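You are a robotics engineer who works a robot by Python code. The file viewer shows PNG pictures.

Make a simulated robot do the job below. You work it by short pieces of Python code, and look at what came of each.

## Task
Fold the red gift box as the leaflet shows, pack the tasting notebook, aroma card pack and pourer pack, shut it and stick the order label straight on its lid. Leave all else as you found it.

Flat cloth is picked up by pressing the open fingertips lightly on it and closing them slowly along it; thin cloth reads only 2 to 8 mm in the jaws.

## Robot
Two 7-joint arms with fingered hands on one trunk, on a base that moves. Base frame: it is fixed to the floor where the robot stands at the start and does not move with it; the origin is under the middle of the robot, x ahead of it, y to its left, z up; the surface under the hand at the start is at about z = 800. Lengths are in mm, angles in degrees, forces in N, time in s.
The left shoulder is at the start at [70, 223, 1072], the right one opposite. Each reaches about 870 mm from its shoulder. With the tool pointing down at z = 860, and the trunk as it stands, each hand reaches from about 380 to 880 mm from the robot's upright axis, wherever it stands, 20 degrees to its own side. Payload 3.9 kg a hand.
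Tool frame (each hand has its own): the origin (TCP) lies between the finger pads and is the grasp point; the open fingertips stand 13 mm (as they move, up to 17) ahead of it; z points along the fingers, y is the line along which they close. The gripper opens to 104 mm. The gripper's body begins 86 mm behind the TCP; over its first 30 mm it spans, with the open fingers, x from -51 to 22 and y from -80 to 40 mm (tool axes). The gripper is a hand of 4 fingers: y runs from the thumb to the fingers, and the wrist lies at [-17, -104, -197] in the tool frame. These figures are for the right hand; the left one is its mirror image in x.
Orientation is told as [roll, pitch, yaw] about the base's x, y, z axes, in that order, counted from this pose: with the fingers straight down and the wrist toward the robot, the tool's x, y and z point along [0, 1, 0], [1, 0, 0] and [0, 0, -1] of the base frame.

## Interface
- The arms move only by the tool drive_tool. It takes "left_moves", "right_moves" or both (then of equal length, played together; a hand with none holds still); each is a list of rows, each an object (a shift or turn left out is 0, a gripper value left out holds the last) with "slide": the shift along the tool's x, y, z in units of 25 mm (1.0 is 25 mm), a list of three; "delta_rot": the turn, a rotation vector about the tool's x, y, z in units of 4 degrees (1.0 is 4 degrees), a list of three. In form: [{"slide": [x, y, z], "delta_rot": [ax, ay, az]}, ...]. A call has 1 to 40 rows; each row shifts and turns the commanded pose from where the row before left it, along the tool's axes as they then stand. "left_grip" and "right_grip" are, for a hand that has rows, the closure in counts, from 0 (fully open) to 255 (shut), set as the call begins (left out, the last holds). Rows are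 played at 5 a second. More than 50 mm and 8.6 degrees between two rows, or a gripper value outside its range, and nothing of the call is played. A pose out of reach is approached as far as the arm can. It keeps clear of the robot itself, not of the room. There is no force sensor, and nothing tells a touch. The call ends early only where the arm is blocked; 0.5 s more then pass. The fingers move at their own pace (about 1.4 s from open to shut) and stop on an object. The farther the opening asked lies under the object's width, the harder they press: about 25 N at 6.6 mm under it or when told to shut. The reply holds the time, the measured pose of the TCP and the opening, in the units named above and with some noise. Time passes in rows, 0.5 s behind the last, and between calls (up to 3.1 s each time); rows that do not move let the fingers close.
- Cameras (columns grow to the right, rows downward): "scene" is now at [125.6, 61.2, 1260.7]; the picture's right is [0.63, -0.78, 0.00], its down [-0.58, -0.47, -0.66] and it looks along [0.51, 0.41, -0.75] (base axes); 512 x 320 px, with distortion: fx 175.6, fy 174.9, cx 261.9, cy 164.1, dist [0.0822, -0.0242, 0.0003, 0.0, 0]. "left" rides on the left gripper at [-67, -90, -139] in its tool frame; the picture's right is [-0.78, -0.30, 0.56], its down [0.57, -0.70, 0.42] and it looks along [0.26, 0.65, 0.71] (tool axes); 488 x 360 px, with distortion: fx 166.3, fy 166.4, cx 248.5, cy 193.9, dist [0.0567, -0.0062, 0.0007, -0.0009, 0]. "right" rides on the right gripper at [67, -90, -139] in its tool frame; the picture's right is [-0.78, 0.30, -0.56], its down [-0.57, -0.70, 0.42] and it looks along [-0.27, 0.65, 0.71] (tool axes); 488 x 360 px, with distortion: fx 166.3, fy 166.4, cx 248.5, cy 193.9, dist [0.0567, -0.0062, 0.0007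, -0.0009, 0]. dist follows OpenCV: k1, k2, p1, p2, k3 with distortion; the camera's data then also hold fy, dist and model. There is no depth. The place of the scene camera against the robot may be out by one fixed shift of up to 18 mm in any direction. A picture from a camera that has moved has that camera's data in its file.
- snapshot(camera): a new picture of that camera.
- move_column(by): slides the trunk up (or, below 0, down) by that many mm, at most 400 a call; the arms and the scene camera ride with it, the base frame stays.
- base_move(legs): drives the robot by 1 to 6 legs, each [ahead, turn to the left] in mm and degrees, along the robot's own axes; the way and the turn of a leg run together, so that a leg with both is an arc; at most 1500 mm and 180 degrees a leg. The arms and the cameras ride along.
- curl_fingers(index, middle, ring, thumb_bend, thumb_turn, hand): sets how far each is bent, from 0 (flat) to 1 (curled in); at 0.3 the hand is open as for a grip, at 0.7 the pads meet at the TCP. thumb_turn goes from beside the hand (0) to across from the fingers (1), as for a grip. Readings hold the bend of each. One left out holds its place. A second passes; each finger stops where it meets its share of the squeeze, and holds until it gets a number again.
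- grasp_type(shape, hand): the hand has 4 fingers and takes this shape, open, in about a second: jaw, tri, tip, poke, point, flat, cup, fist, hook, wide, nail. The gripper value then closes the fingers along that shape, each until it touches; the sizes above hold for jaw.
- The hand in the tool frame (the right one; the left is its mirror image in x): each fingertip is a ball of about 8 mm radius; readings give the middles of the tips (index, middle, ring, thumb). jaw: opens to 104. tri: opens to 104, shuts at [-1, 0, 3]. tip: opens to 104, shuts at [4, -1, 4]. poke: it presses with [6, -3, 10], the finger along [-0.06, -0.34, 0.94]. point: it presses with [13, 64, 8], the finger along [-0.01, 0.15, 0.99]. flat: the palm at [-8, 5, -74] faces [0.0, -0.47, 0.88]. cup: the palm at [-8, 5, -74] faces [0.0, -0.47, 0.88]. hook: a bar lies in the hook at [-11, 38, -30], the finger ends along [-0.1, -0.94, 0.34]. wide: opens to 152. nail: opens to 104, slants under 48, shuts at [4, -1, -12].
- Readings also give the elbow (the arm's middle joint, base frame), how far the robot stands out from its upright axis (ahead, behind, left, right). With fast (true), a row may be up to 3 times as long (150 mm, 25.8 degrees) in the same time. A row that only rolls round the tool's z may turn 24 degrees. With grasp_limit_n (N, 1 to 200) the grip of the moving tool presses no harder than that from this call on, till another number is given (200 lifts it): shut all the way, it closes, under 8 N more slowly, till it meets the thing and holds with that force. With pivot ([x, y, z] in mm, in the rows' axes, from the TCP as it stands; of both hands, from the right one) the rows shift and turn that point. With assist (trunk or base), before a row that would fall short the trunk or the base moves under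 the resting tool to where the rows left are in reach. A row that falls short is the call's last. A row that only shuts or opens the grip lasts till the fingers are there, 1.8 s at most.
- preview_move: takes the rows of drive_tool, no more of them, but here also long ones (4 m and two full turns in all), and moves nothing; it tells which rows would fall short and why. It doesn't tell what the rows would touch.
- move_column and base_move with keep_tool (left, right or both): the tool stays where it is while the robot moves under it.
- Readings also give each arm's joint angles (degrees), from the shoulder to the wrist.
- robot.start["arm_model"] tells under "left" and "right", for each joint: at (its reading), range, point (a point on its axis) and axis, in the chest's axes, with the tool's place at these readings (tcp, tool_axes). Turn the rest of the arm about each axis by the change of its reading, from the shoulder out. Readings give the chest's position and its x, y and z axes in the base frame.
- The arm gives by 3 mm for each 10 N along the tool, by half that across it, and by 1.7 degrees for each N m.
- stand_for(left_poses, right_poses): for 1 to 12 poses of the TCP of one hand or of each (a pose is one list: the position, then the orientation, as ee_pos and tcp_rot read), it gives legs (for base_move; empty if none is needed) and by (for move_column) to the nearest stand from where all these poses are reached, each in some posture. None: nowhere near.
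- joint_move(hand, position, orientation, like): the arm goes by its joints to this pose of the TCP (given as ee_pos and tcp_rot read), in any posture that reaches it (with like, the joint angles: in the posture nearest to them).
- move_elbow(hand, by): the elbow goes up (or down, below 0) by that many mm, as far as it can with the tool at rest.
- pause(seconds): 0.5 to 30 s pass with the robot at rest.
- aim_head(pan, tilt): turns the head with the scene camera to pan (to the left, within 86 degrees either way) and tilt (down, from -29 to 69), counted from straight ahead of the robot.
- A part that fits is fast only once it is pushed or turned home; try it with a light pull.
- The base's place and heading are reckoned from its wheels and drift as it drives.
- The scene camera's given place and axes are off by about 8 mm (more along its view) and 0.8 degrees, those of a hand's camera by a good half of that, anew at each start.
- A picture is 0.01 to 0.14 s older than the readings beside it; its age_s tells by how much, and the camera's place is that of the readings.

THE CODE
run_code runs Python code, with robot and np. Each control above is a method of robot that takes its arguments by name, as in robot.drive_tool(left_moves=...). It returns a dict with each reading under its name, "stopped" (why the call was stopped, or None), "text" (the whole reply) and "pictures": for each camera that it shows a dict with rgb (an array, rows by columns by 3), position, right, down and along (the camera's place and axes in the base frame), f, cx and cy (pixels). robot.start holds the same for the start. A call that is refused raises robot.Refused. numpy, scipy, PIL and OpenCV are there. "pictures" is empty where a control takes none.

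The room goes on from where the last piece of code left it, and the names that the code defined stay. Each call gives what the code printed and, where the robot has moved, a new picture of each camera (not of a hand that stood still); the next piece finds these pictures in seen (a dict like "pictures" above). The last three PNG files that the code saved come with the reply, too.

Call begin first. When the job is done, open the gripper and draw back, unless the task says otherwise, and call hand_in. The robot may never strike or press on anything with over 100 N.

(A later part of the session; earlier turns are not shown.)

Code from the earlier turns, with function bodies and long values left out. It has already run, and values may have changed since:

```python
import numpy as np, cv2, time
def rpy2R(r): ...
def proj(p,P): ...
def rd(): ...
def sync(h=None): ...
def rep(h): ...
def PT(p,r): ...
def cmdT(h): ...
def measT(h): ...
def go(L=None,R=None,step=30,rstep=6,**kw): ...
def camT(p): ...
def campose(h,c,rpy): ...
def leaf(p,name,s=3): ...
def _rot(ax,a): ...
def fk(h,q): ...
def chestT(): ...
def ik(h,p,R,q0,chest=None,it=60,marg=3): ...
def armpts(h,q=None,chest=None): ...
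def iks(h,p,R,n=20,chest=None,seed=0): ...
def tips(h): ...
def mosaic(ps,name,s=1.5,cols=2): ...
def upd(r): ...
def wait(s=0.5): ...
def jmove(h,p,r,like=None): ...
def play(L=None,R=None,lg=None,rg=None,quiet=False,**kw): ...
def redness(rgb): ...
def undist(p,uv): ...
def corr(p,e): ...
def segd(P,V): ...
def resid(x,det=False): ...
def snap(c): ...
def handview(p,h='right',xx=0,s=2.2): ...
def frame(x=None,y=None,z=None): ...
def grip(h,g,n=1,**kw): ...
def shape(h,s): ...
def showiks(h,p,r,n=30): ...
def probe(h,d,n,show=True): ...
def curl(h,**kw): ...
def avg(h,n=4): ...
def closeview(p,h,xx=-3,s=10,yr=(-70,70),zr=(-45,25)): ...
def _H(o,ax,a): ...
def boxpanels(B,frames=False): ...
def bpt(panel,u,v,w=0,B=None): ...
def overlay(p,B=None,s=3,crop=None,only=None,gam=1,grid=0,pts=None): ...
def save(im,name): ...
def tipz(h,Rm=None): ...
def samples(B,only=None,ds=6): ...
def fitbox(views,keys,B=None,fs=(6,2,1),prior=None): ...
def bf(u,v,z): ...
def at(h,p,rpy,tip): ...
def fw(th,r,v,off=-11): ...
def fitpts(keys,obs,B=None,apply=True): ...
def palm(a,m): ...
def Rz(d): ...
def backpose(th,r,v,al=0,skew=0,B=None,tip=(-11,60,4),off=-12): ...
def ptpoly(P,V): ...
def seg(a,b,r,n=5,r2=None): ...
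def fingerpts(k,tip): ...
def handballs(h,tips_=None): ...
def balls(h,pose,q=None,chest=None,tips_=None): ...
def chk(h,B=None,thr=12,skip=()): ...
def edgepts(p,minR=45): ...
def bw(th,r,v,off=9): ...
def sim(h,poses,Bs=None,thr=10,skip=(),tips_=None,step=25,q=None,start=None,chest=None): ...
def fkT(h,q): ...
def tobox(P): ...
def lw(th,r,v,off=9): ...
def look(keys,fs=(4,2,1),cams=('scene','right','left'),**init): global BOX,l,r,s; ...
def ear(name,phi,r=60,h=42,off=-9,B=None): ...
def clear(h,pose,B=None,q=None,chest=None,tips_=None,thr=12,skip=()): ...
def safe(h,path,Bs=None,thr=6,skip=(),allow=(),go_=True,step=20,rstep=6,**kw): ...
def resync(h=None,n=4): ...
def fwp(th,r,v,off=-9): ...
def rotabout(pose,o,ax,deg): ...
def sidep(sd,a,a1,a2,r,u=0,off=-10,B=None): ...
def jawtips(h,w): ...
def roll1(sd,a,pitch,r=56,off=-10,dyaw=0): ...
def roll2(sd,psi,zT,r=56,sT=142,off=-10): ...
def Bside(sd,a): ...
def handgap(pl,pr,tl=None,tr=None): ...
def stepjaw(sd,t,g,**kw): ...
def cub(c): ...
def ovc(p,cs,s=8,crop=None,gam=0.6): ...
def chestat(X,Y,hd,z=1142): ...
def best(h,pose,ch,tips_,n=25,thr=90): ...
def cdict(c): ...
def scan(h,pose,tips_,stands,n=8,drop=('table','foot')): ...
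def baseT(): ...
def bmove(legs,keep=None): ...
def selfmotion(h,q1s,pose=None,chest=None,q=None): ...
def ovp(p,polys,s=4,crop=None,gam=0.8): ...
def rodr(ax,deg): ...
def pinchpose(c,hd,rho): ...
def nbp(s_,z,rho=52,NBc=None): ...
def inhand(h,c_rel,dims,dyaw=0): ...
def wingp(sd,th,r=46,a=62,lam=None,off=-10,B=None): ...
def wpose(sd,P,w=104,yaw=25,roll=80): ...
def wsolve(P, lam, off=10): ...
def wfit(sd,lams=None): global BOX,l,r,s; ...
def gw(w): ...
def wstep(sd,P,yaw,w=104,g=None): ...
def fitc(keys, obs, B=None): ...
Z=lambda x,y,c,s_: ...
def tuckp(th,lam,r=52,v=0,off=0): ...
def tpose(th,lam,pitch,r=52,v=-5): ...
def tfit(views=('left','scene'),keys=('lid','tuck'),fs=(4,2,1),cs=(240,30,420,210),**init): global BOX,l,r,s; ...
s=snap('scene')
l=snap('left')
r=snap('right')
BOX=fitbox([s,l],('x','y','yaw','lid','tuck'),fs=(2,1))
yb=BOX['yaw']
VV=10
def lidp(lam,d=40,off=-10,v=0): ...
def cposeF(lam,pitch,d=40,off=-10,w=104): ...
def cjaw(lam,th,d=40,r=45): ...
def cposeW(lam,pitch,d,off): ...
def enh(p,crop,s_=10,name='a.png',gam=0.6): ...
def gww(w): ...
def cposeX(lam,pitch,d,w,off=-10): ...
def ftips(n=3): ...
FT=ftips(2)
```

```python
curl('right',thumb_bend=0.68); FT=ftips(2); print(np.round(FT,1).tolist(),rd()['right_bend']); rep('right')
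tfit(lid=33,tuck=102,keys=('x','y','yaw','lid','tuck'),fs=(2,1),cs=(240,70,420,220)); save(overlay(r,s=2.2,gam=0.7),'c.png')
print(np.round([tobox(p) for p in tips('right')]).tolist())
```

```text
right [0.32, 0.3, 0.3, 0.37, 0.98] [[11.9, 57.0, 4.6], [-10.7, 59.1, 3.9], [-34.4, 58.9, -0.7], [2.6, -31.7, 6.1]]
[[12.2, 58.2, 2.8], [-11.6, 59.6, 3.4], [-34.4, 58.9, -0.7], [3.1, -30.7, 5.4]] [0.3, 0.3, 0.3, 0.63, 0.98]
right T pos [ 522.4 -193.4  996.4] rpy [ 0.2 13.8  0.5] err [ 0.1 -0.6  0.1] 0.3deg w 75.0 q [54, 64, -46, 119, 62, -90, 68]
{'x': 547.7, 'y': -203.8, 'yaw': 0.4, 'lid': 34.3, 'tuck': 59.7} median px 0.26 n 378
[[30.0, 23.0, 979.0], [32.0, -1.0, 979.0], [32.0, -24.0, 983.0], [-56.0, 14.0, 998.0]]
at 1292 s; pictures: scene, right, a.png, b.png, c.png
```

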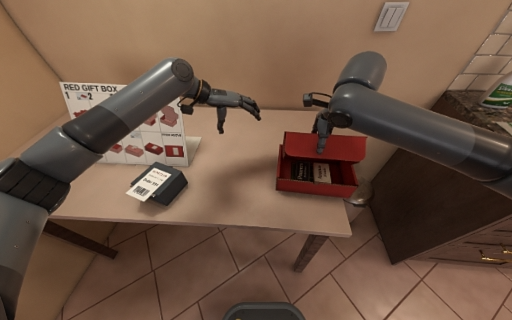

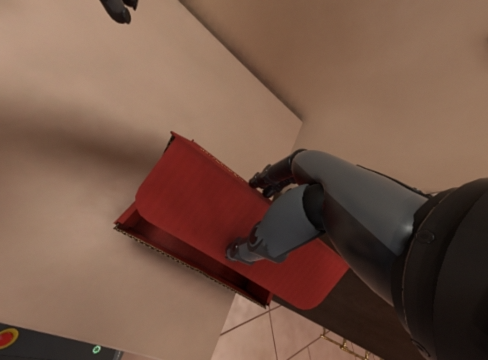

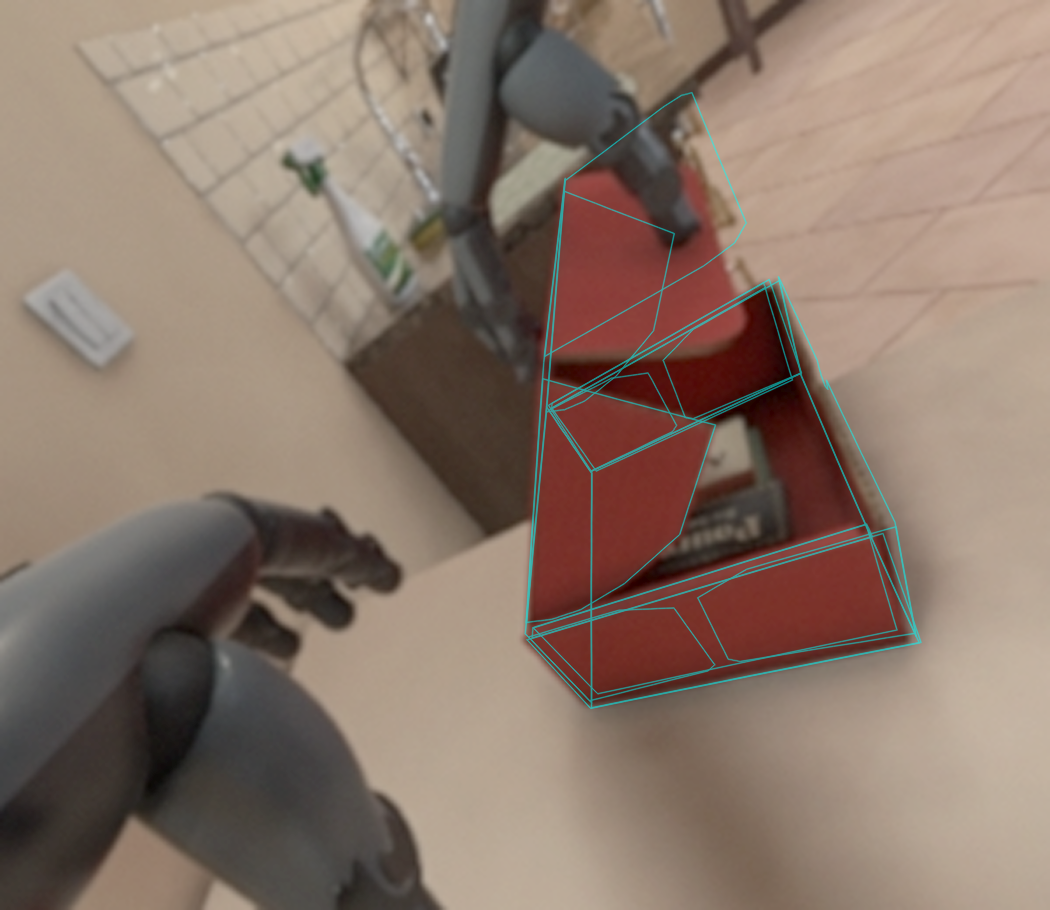

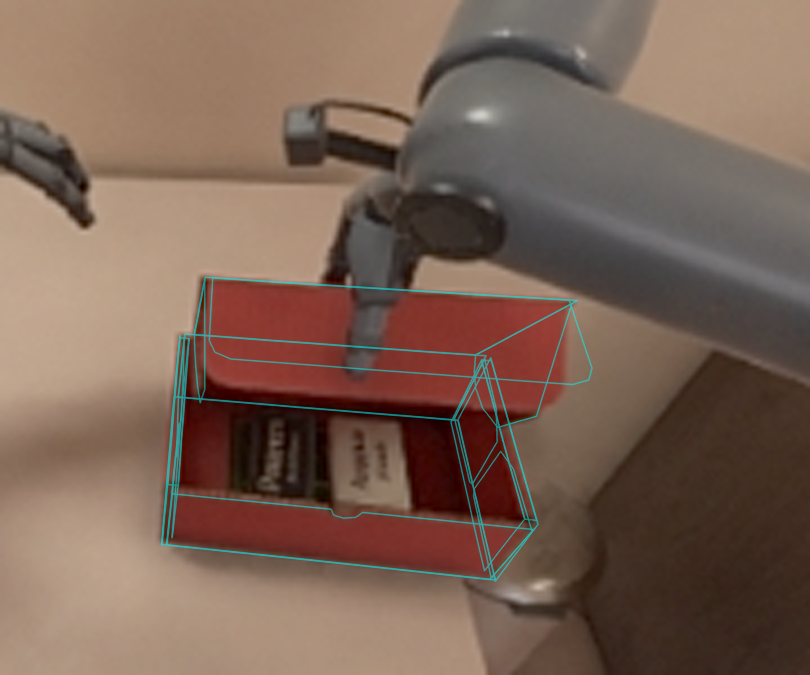

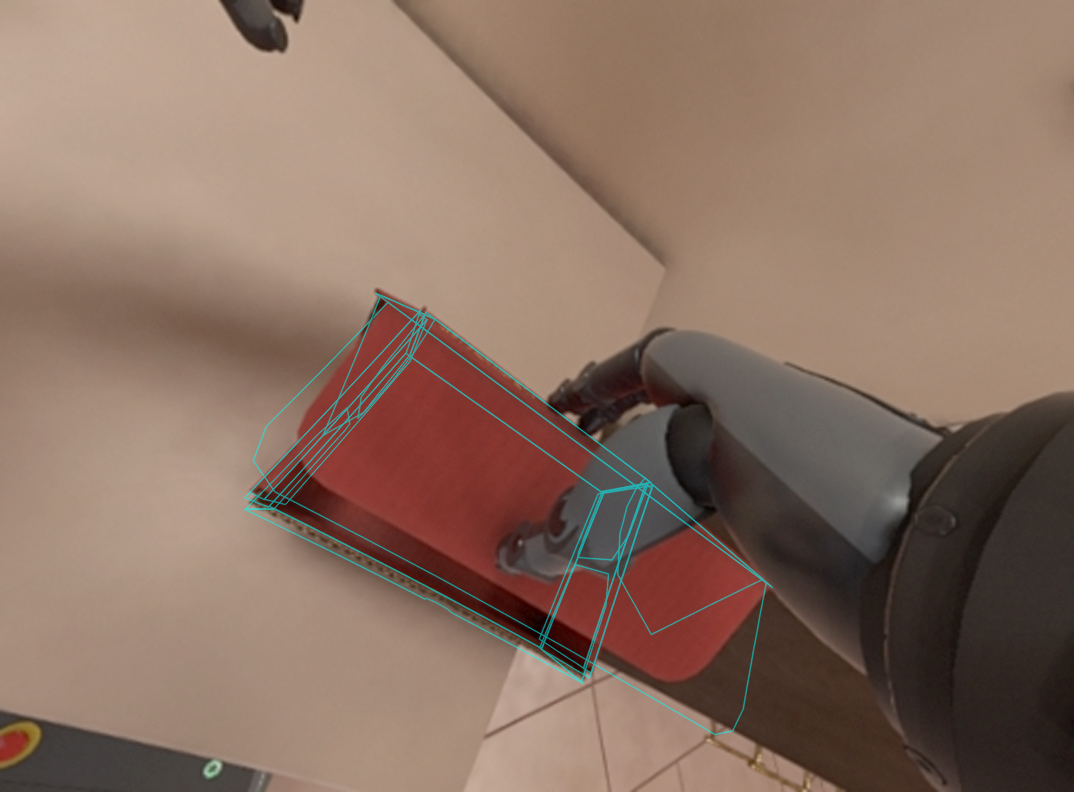

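```python
from scipy.optimize import minimize
def dense(V,n=5):
    V=np.array(V,float); return np.vstack([np.linspace(V[i],V[(i+1)%len(V)],n,endpoint=False) for i in range(len(V))])
def silh(p,polys,ss=2):
    H,W=p['rgb'].shape[:2]; m=np.zeros((H*ss,W*ss),np.uint8)
    for V in polys:
        uv=proj(p,dense(V)); q=np.round(((uv+0.5)*ss-0.5)*16).astype(np.int32); cv2.fillPoly(m,[q],255,cv2.LINE_AA,4)
    return cv2.resize(m,(W,H),interpolation=cv2.INTER_AREA)/255.
def redm(p):
    c=p['rgb'].astype(float)+6; x=c[...,0]/(0.5*(c[...,1]+c[...,2])); return np.clip((x-1.45)/0.35,0,1)
def handmask(p):
    H,W=p['rgb'].shape[:2]; m=np.zeros((H,W),np.uint8)
    for h in ('left','right'):
        b=balls(h,measT(h),q=np.array(rd()[h+'_joint angles']))
        for k,L_ in b.items():
            for c_,rr in L_:
                d=c_-p['position']; D=np.linalg.norm(d)
                if d@p['along']<0.35*D or D<rr+5: continue
                uv=np.ravel(proj(p,c_[None])); R_=p['f']*(rr+4)/(d@p['along'])*1.15
                cv2.circle(m,(int(uv[0]),int(uv[1])),int(min(R_,300))+1,1,-1)
    return m>0
def sfit(views,keys,B=None,show=True):
    B=dict(B or BOX); D=[]
    for p in views:
        red=redm(p); c=p['rgb'].astype(float); grey=(c[...,0]<1.12*c[...,2]+6)|(c[...,1]>c[...,0])
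        near=cv2.dilate((silh(p,boxpanels(B).values())>0.5).astype(np.uint8),np.ones((41,41),np.uint8))>0
        cont=silh(p,[cv for cv in [np.array([bf(u,v,z) for u,v in ((-62,-82),(60,-82),(60,82),(-62,82))]) for z in (803,812,822,832)]])>0.1
        w_bg=near&~cv2.dilate((grey|cont).astype(np.uint8),np.ones((3,3),np.uint8)).astype(bool)&~handmask(p)
        D.append((p,red,near,w_bg))
    sc=np.array([1. if k in('x','y') else 0.5 for k in keys]); x0=np.array([B[k] for k in keys],float)
    def cost(z):
        P=list(boxpanels(dict(B,**dict(zip(keys,x0+z*sc)))).values()); t=0
        for p,red,near,w_bg in D:
            S=silh(p,P); t+=(np.clip(red-S,0,1)**2*near).sum()+(np.clip(S-red,0,1)**2*w_bg).sum()
        return t
    n=len(keys); o=minimize(cost,np.zeros(n),method='Nelder-Mead',options=dict(initial_simplex=np.vstack([np.zeros(n),np.eye(n)*6]),xatol=0.2,fatol=0.3,maxfev=400))
    B.update(zip(keys,x0+o.x*sc))
    if show: print({k:round(float(B[k]),1) for k in keys},'cost',round(o.fun))
    return B
b=balls('right',measT('right'),q=np.array(rd()['right_joint angles'])); print(b['f0'][0], b.keys())
```

```text
[ 573.67422473 -182.24641167 1067.22708214   11.        ] dict_keys(['f0', 'f1', 'f2', 'thumb', 'palm', 'flange', 'cam', 'wrist', 'fore', 'elbow'])
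at 1292 s; pictures: none, as the robot has not moved
```

```python
def handmask(p):
    H,W=p['rgb'].shape[:2]; m=np.zeros((H,W),np.uint8)
    for h in ('left','right'):
        b=balls(h,measT(h),q=np.array(rd()[h+'_joint angles']))
        for k,L_ in b.items():
            for x in L_:
                c_,rr=np.array(x[:3]),x[3]
                d=c_-p['position']; D=np.linalg.norm(d)
                if d@p['along']<0.35*D or D<rr+25: continue
                uv=np.ravel(proj(p,c_[None])); R_=p['f']*(rr+3)/(d@p['along'])*1.1
                cv2.circle(m,(int(uv[0]),int(uv[1])),int(min(R_,120))+1,1,-1)
    return m>0
import time; t0=time.time()
BOX.update(x=547.5,yaw=0.2,lid=34.5,tuck=90,front=88)
BOX=sfit([l,s,r],('x','y','yaw','lid','tuck','front')); print(time.time()-t0)
save(overlay(l,s=3.5,crop=(130,20,430,280),gam=0.7),'a.png'); save(overlay(s,s=4.5,crop=(240,70,420,220),gam=0.7),'b.png'); save(overlay(r,s=2.2,gam=0.7),'c.png')
print(np.round([tobox(p) for p in tips('right')]).tolist())
```

```text
Traceback (most recent call last):
  File "code230", line 15, in <module>
    BOX=sfit([l,s,r],('x','y','yaw','lid','tuck','front')); print(time.time()-t0)
  File "code229", line 28, in sfit
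    w_bg=near&~cv2.dilate((grey|cont).astype(np.uint8),np.ones((3,3),np.uint8)).astype(bool)&~handmask(p)
                                                                                              ~~~~~~~~^^^
  File "code230", line 11, in handmask
    cv2.circle(m,(int(uv[0]),int(uv[1])),int(min(R_,120))+1,1,-1)
                  ~~~^^^^^^^
ValueError: cannot convert float NaN to integer
at 1292 s; pictures: none, as the robot has not moved
```

```python
def handmask(p):
    H,W=p['rgb'].shape[:2]; m=np.zeros((H,W),np.uint8)
    for h in ('left','right'):
        b=balls(h,measT(h),q=np.array(rd()[h+'_joint angles']))
        for k,L_ in b.items():
            for x in L_:
                c_,rr=np.array(x[:3]),x[3]
                d=c_-p['position']; D=np.linalg.norm(d)
                if d@p['along']<0.35*D or D<rr+25: continue
                uv=np.ravel(proj(p,c_[None])); R_=p['f']*(rr+3)/(d@p['along'])*1.1
                if np.all(np.isfinite(uv)) and np.abs(uv).max()<3000: cv2.circle(m,(int(uv[0]),int(uv[1])),int(min(R_,120))+1,1,-1)
    return m>0
def silh(p,polys,ss=2):
    H,W=p['rgb'].shape[:2]; m=np.zeros((H*ss,W*ss),np.uint8)
    for V in polys:
        uv=proj(p,dense(V)); uv=uv[np.isfinite(uv).all(1)]
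        if len(uv)<3: continue
        q=np.round(((uv.clip(-2000,2000)+0.5)*ss-0.5)*16).astype(np.int32); cv2.fillPoly(m,[q],255,cv2.LINE_8,4)
    return cv2.resize(m,(W,H),interpolation=cv2.INTER_AREA)/255.
t0=time.time()
BOX.update(x=547.5,yaw=0.2,lid=34.5,tuck=90,front=88)
BOX=sfit([l,s,r],('x','y','yaw','lid','tuck','front')); print(time.time()-t0)
save(overlay(l,s=3.5,crop=(130,20,430,280),gam=0.7),'a.png'); save(overlay(s,s=4.5,crop=(240,70,420,220),gam=0.7),'b.png'); save(overlay(r,s=2.2,gam=0.7),'c.png')
print(np.round([tobox(p) for p in tips('right')]).tolist())
```

```text
{'x': 548.6, 'y': -204.6, 'yaw': 0.1, 'lid': 33.3, 'tuck': 78.8, 'front': 88.4} cost 2417
4.406836986541748
[[29.0, 24.0, 979.0], [31.0, 0.0, 979.0], [31.0, -23.0, 983.0], [-57.0, 14.0, 998.0]]
at 1292 s; pictures: a.png, b.png, c.png
```

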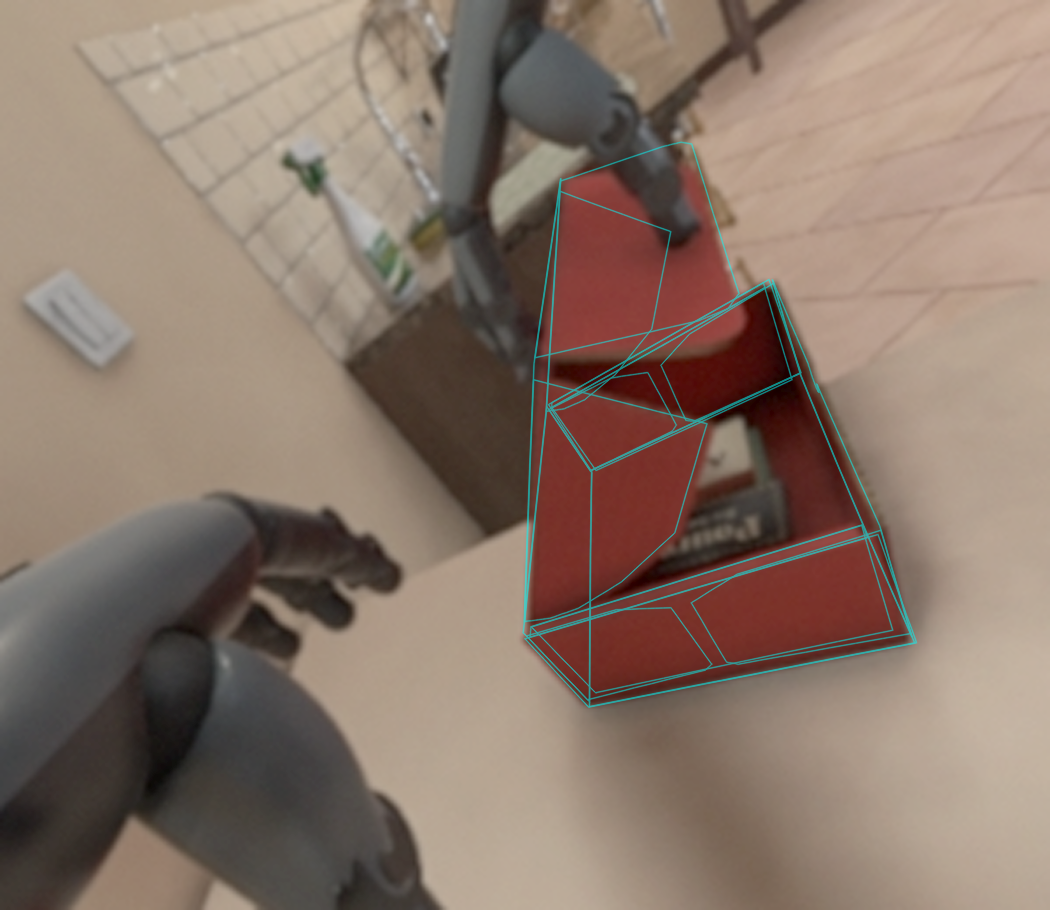

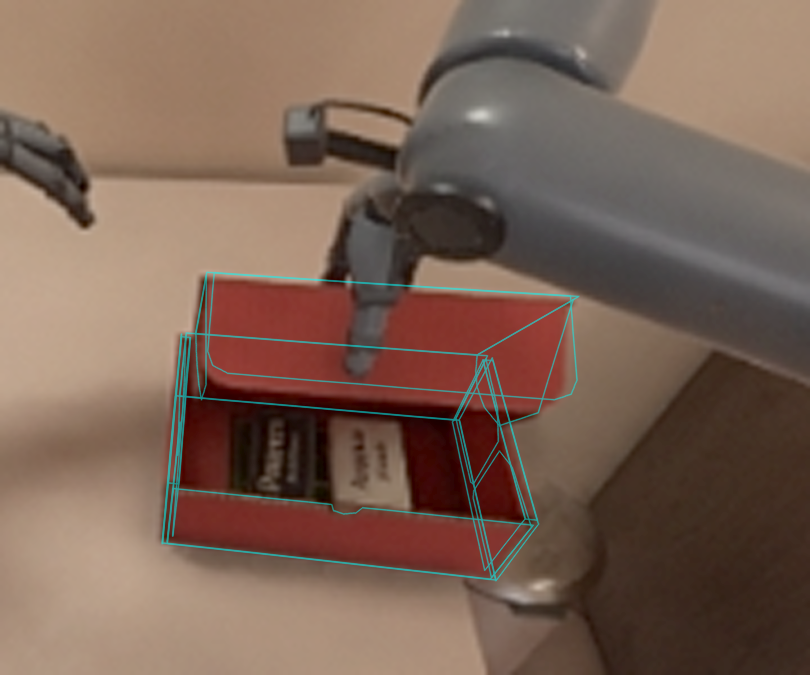

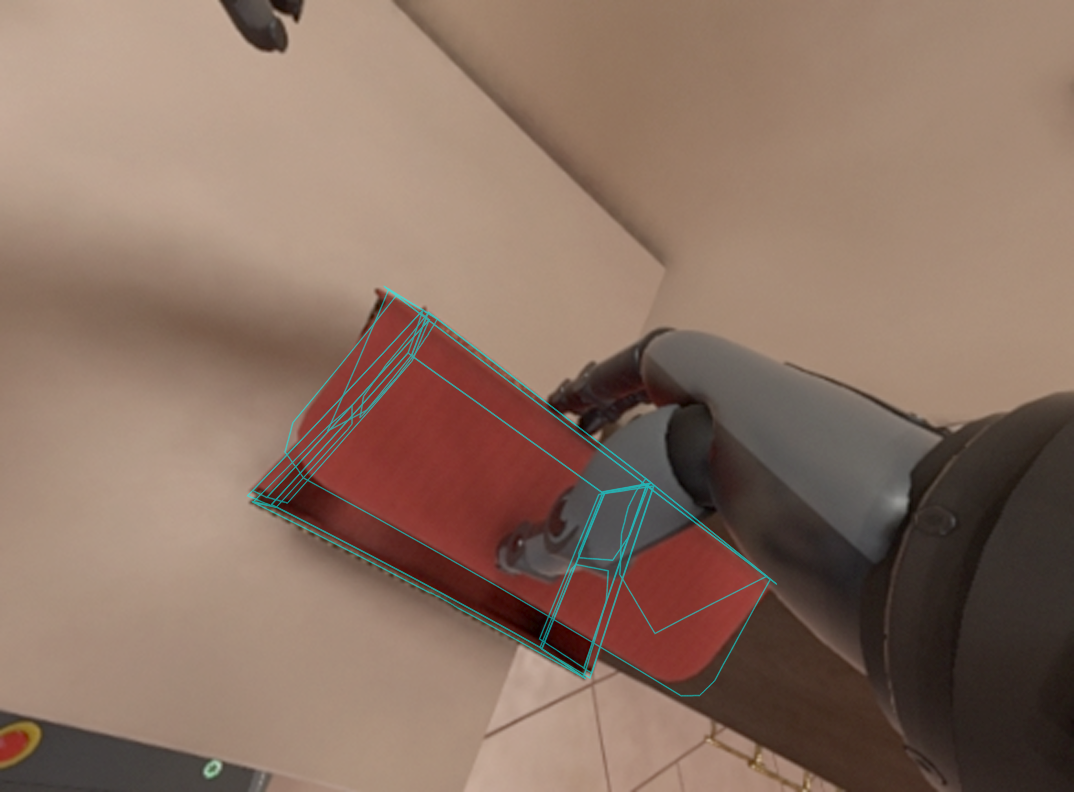

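```python
cl=(130,20)
def lfit(pts,keys=('x','y','yaw','lid','tuck')):
    global BOX
    BOX=fitc(keys,[(l,k,i,*Z(a,b,cl,3.5)) for k,i,a,b in pts])
BOX.update(x=547.5,y=-203.5,yaw=0.2,lid=35,tuck=90,front=88)
lfit([('lid',2,542,353),('wingL',5,716,422),('spL',3,527,637),('front',1,917,642),('tuck',3,736,340),('spR',0,775,282)],keys=('x','yaw','lid','tuck'))
yb=BOX['yaw']
def diepose(lam,th,r_,FT,dv=14):
    T_=tuckp(th,lam,r_,dv,-10); n=lidp(lam,40,-11)-lidp(lam,40,-10); P0=lidp(lam,40,-10)
    best=None
    for pt in np.arange(-70,40,0.25):
        p_,R_=at('right',T_,[0,pt,BOX['yaw']],FT[3]); F=p_+R_@FT[1]; e=(F-P0)@n; d=np.linalg.norm(F-lidp(lam,0,-10,0)*1)
        if best is None or abs(e)<best[0]: best=(abs(e),pt,(p_,R_),d)
    return best[2],best[1],best[3]
for x in ((BOX['lid'],BOX['tuck'],59),(42,96,54),(50,102,49),(57,105,46),(64,105,46),(70,105,46)):
    P_,pt,d=diepose(*x,FT); print(np.round(x),np.round(P_[0]),pt,round(d))
rep('right')
```

```text
{'x': 544.6, 'yaw': -0.9, 'lid': 34.0, 'tuck': 87.5} [ 0.2  2.7 -0.   1.   1.5 -0.3  0.3 -0.6 -0.4 -0.1 -0.3 -1. ]
[34. 88. 59.] [ 517. -192. 1000.] 9.0 46
[42 96 54] [ 510. -192.  978.] 4.5 59
[ 50 102  49] [ 506. -192.  958.] 0.75 68
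[ 57 105  46] [ 501. -192.  943.] -4.0 72
[ 64 105  46] [ 495. -192.  927.] -11.0 72
[ 70 105  46] [ 491. -192.  912.] -17.0 72
right T pos [ 522.4 -193.4  996.4] rpy [ 0.2 13.8  0.5] err [ 0.1 -0.6  0.1] 0.3deg w 75.0 q [54, 64, -46, 119, 62, -90, 68]
at 1292 s; pictures: none, as the robot has not moved
```

```python
BOX.update(x=547,yaw=-0.3); yb=BOX['yaw']
go(R=[diepose(*x,FT)[0] for x in ((38,92,57),(43,97,54),(50,102,49))],step=5,rstep=3); print(rd()['right_fingertips'])
tfit(keys=None,lid=50,tuck=102,cs=(240,70,420,220)); save(overlay(r,s=2.2,gam=0.7),'c.png')
```

```text
right T pos [ 507.3 -192.   960.9] rpy [ 0.   0.1 -0.3] err [-0.6  0.4  2.7] 0.7deg w 72.0 q [45, 69, -52, 130, 41, -82, 78]
[[11.7, 54.4, 4.2], [-11.6, 59.6, 3.4], [-34.4, 58.9, -0.7], [3.2, -33.2, 5.7]]
at 1295 s; pictures: scene, right, a.png, b.png, c.png
```

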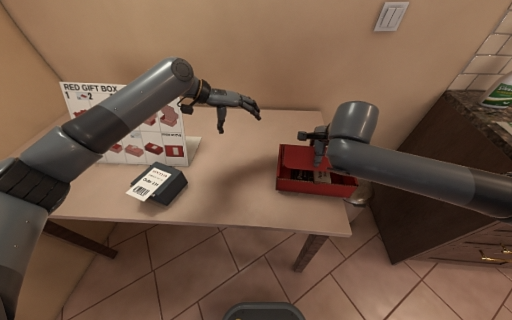

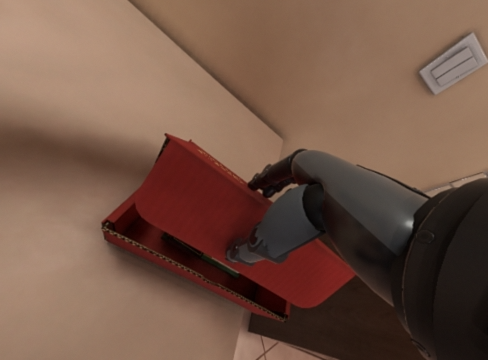

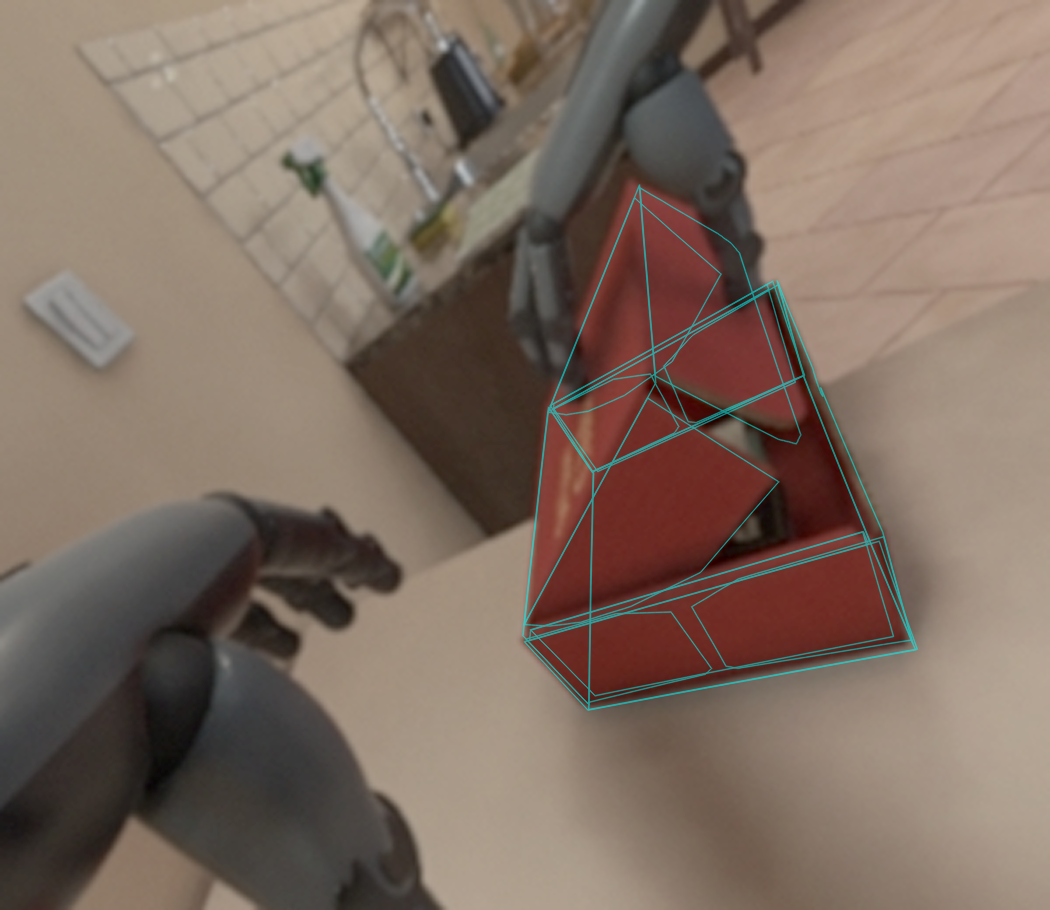

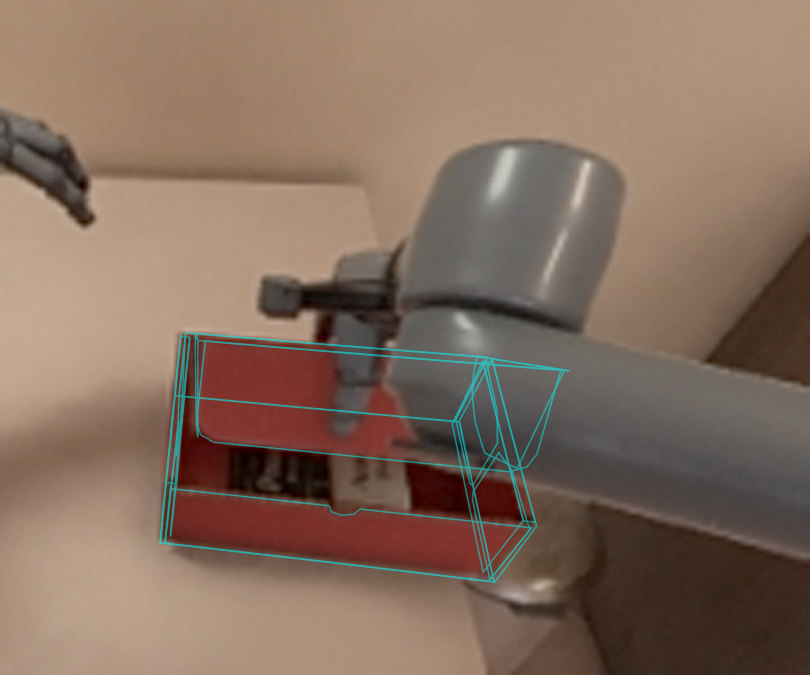

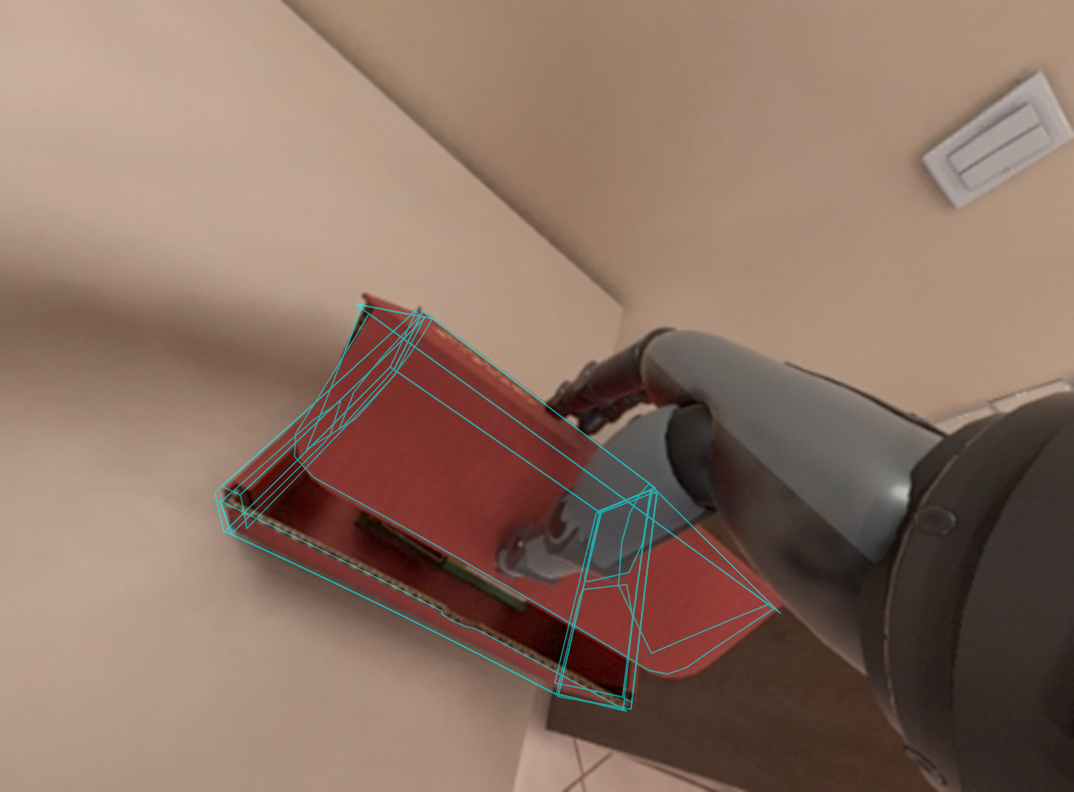

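```python
go(R=[diepose(*x,FT)[0] for x in ((52,107,47),(55,111,46),(60,111,46))],step=4,rstep=3); print(rd()['right_fingertips'])
tfit(keys=None,lid=59,tuck=105,cs=(240,70,420,220)); save(overlay(r,s=2.2,gam=0.7),'c.png')
```

```text
right T pos [ 505.2 -191.5  936.5] rpy [ 0.  -7.  -0.1] err [0.2 0.9 3. ] 0.5deg w 74.6 q [40, 69, -56, 132, 25, -78, 83]
[[11.2, 56.3, 3.4], [-11.6, 59.6, 3.4], [-34.4, 58.9, -0.7], [3.2, -33.2, 5.7]]
at 1297 s; pictures: scene, right, a.png, b.png, c.png
```

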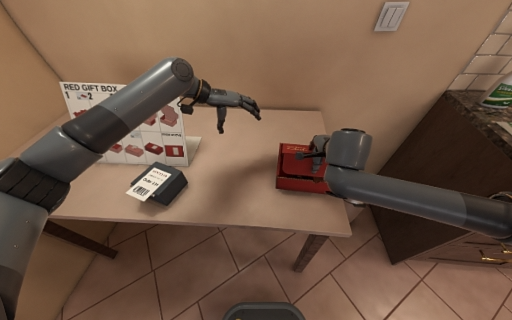

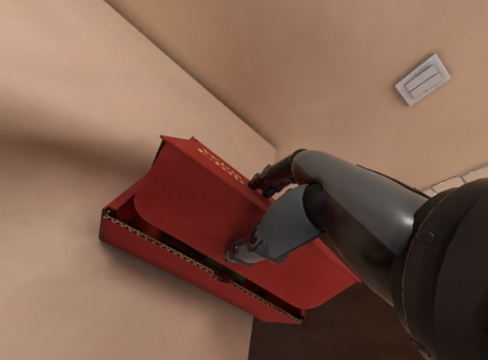

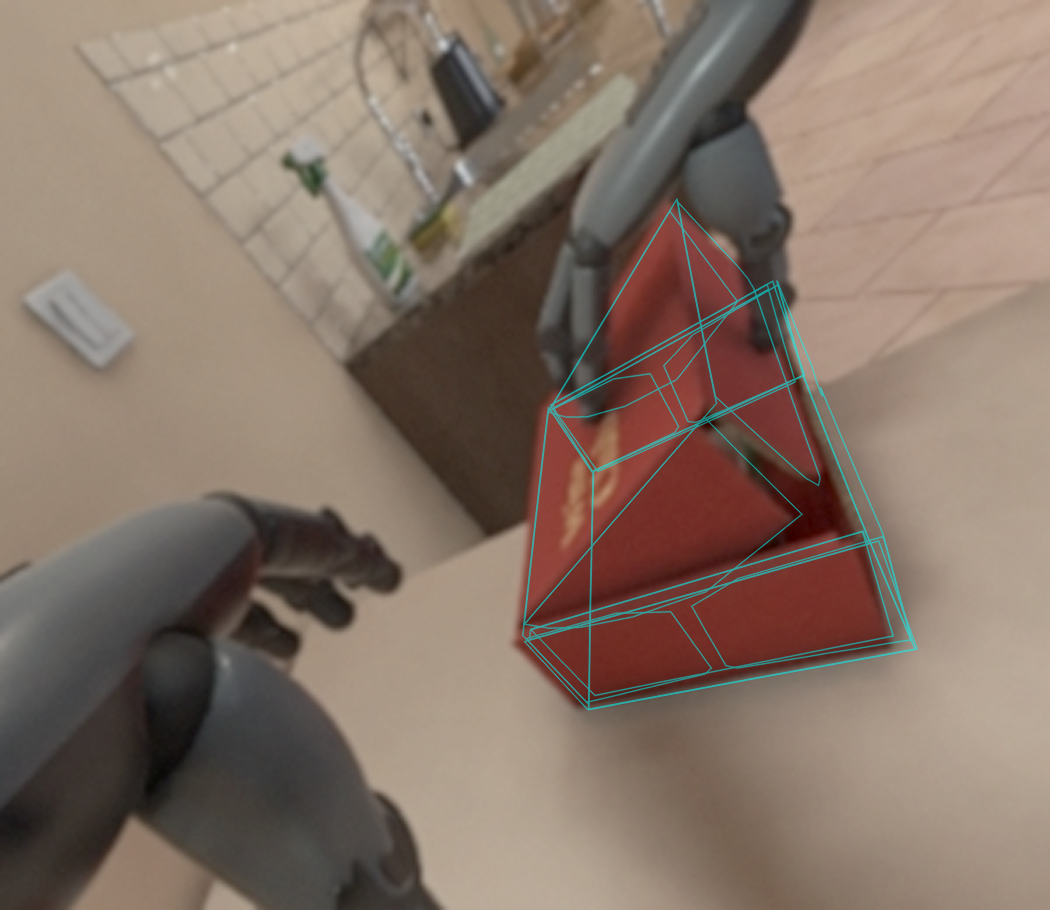

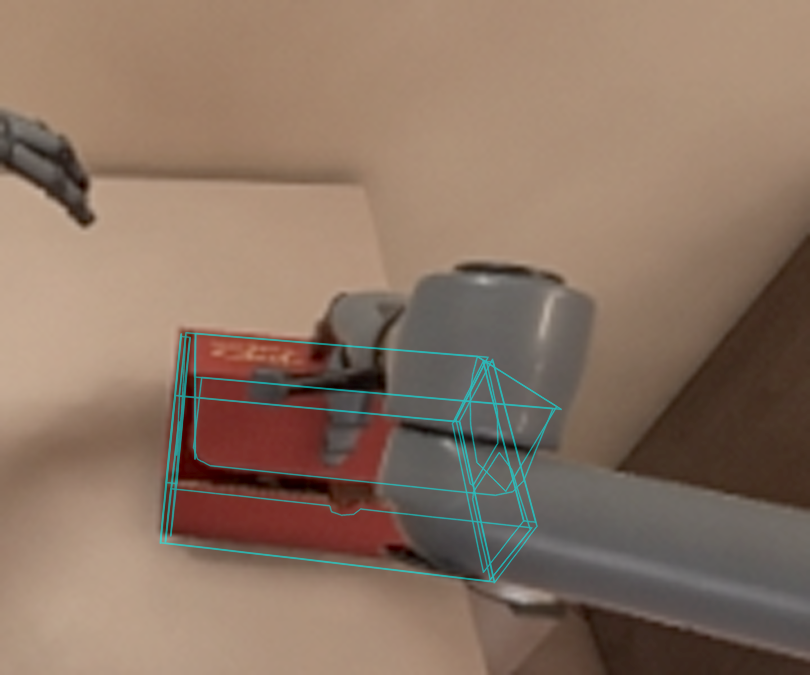

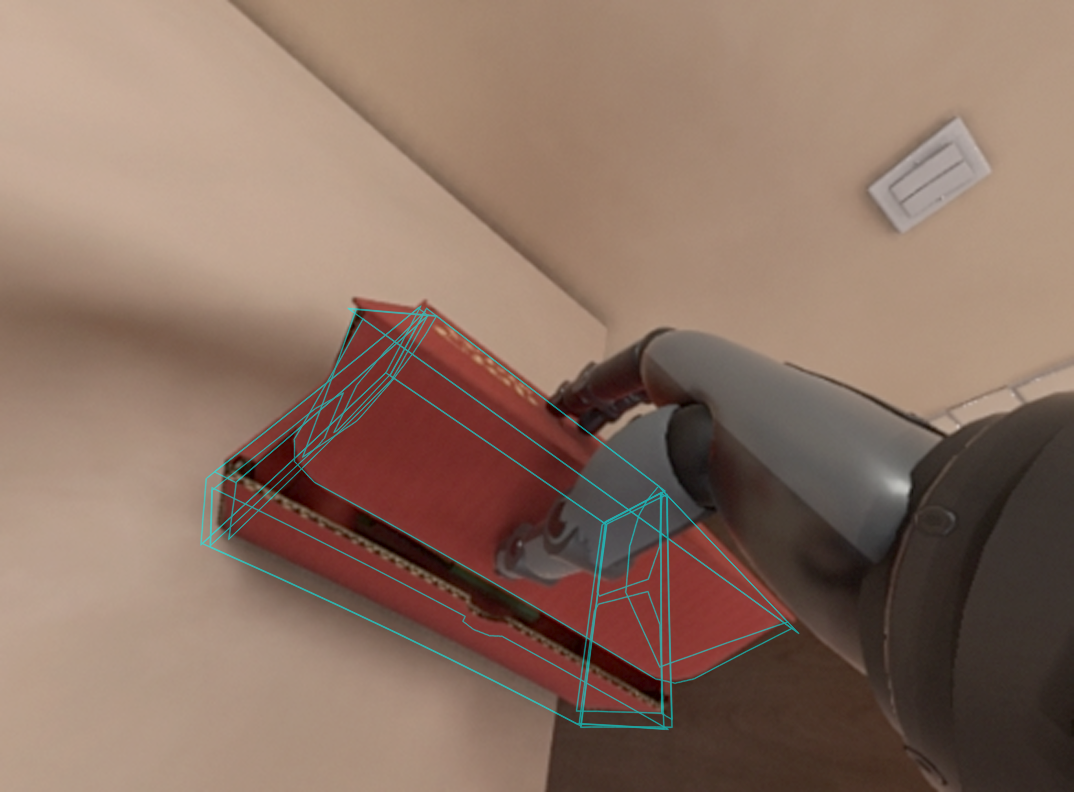

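```python
curl('right',thumb_bend=0.76); FT2=ftips(2); print(np.round(FT2,1).tolist(),rd()['right_bend']); rep('right')
tfit(keys=None,lid=59,tuck=104,x=552,cs=(240,70,420,220)); enh(l,(300,90,400,200),9,'c.png')
```

```text
right [0.3, 0.29, 0.3, 0.5, 0.97] [[12.0, 57.9, 2.7], [-10.3, 59.7, 5.3], [-34.4, 58.9, -0.7], [3.0, -38.4, 1.0]]
[[12.0, 58.4, 2.8], [-10.3, 59.7, 5.3], [-34.4, 58.9, -0.7], [3.0, -35.6, 1.0]] [0.3, 0.29, 0.3, 0.5, 0.98]
right T pos [ 504.2 -192.6  933.8] rpy [-0.2 -7.1 -0. ] err [-0.8 -0.3  0.3] 0.7deg w 78.8 q [40, 69, -56, 132, 25, -78, 83]
at 1299 s; pictures: scene, right, a.png, b.png, c.png
```

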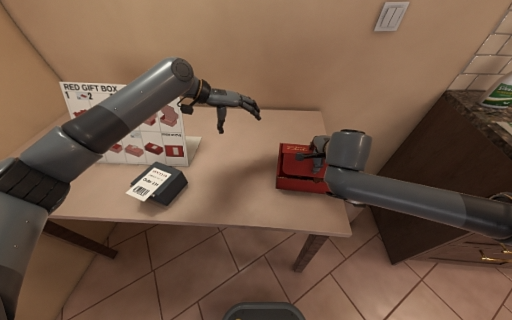

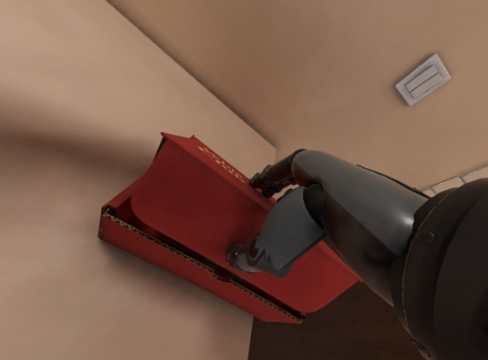

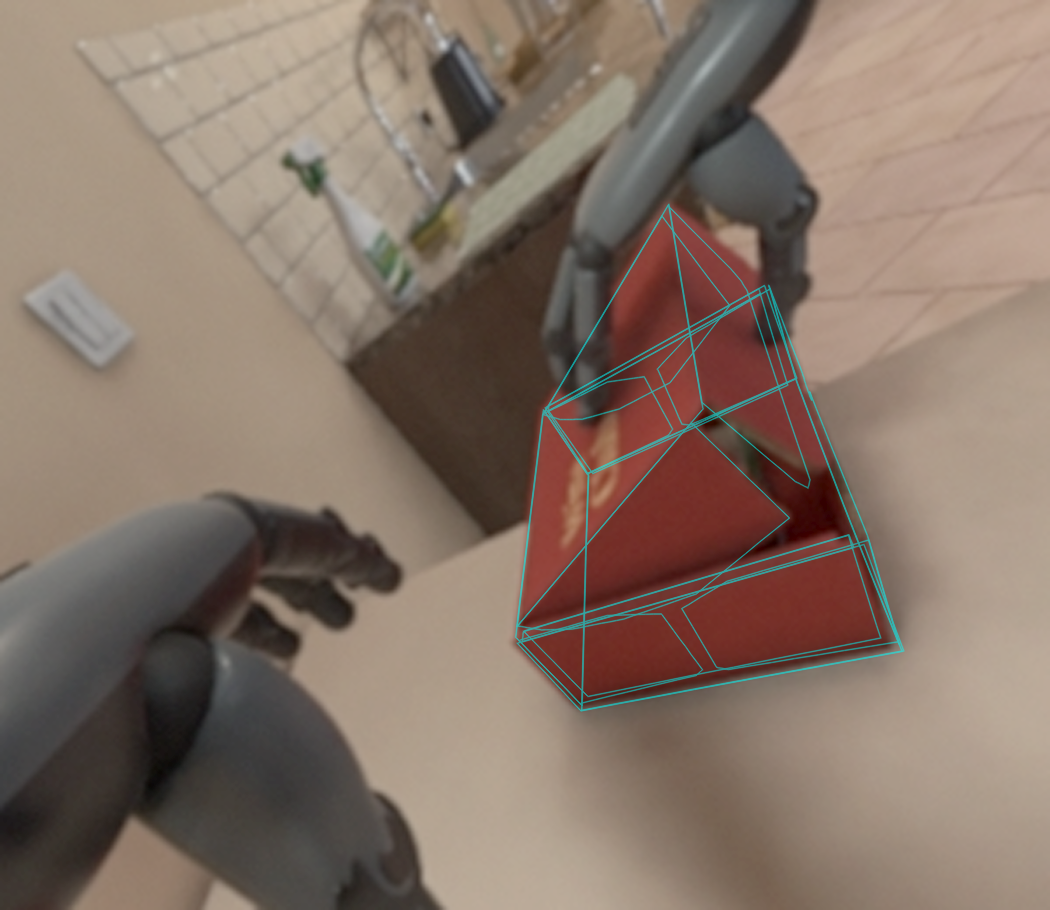

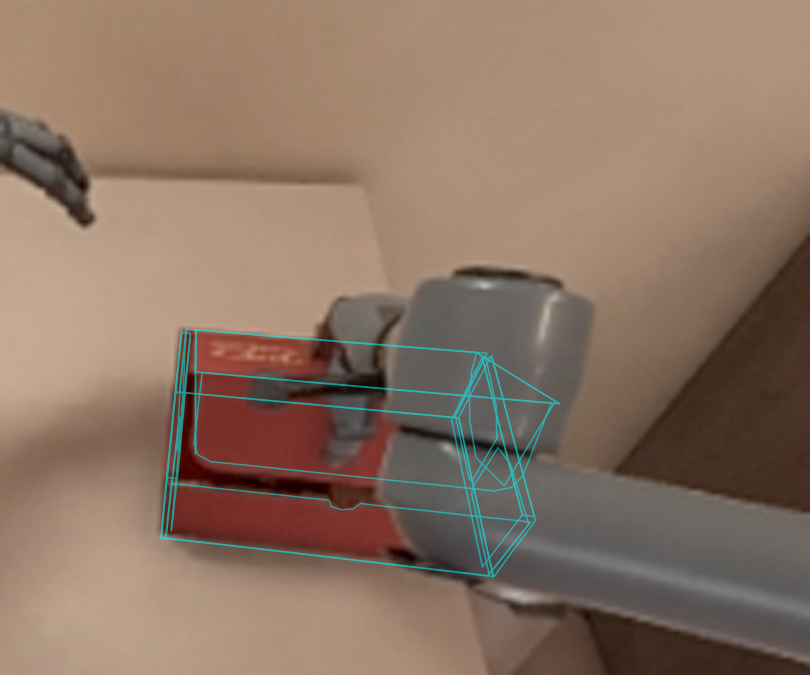

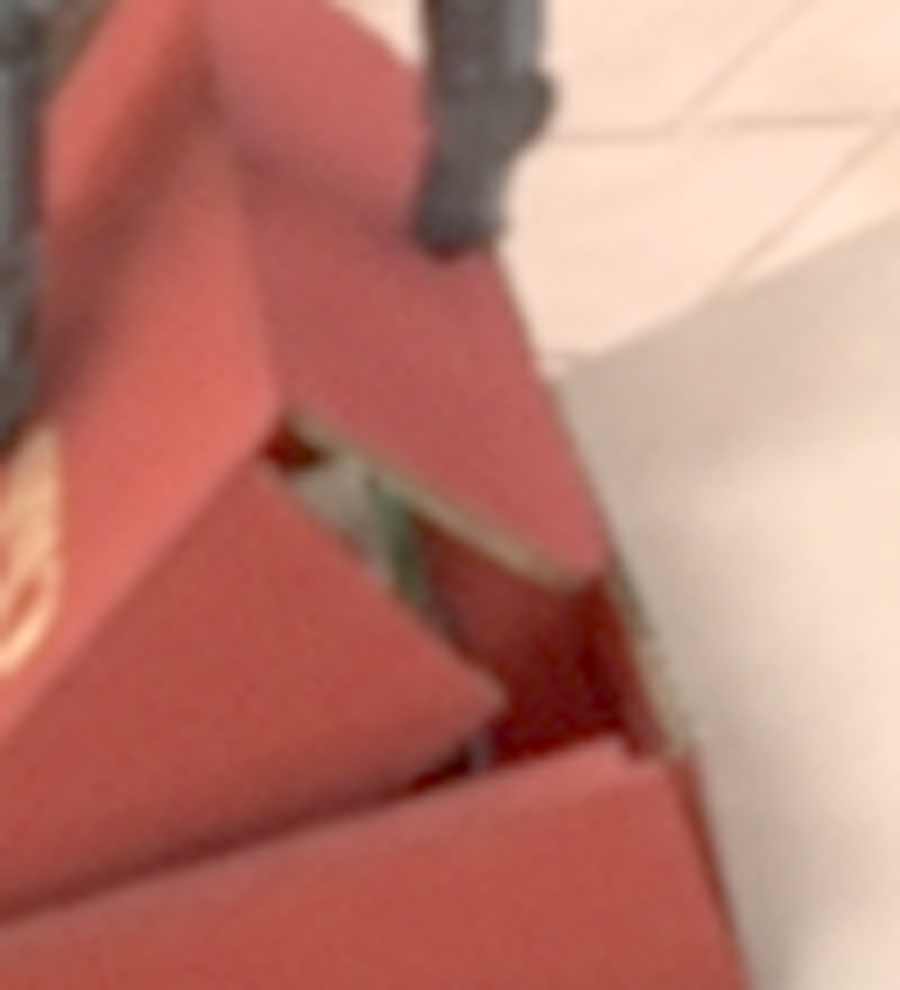

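```python
BOX.update(x=552,lid=58,tuck=95)
b=baseT(); ch=chestat(b[0],b[1],b[2]-14,b[3])
TC=jawtips('left',0)
def bstop(u,z,yw=-65,v=14): return at('left',bf(u,v,z),[0,0,BOX['yaw']+yw],TC[0])
B_=[([640,0,980],[0,0,-60]),bstop(115,940),bstop(110,860),bstop(98,860)]
q0=ik('left',*cmdT('left'),np.array(rd()['left_joint angles']),chest=ch)[0]
q=sim('left',B_,thr=25,chest=ch,q=q0,tips_=TC)
print(ik('right',*cmdT('right'),np.array(rd()['right_joint angles']),chest=ch))
print([handgap(p_,cmdT('right'),TC,FT2) for p_ in [(np.array(a,float),rpy2R(b_) if np.shape(b_)==(3,) else b_) for a,b_ in B_]])
```

```text
0 [62, 56, -50, 85, 90, -63, -17] ikerr 0 elb [298, 274, 1143] {}
  1 [75, 25, -57, 55, 85, -59, -21] ikerr 0 elb [345, 113, 1139] {}
  2 [70, 21, -59, 50, 84, -52, -25] ikerr 0 elb [337, 102, 1106] {'f0-back': 17, 'f0-lid': 17, 'thumb-back': 7, 'thumb-lid': 7}
  3 [68, 24, -60, 57, 82, -52, -21] ikerr 0 elb [335, 120, 1101] {'f0-back': 5, 'f0-lid': 5, 'f1-back': 21, 'thumb-back': -5, 'thumb-lid': -5}
(array([ 51.78798441,  47.72525719, -63.68229751, 119.94133767,
        25.1159228 , -79.12737031,  75.13326032]), np.float64(0.009278838459855944), np.float64(0.001212042853969971))
[np.float64(170.35855362315522), np.float64(66.34683988366797), np.float64(32.32326219795724), np.float64(28.675672672157454)]
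at 1299 s; pictures: none, as the robot has not moved
```

```python
shape('left','jaw'); grip('left',255)
r_=robot.base_move(legs=[[0,-14]],keep_tool='both'); upd(r_); sync(); print(r_['stopped'],baseT(),'cut short' in r_['text']); rep('right'); rep('left')
tfit(keys=None,cs=(190,70,370,220)); save(overlay(r,s=2.2,gam=0.7),'c.png')
```

```text
None [ -53.7  -91.6   -6.4 1175.8] False
right T pos [ 503.7 -191.1  933.1] rpy [-0.3 -6.9 -0.6] err [0. 0. 0.] 0.0deg w 61.5 q [52, 48, -64, 120, 25, -80, 76]
left T pos [ 589.    67.2 1001.4] rpy [  0.  -15.1 -65.2] err [0. 0. 0.] 0.0deg w 0.0 q [42, 72, -32, 100, 109, -54, -34]
at 1308 s; pictures: scene, right, left, a.png, b.png, c.png
```

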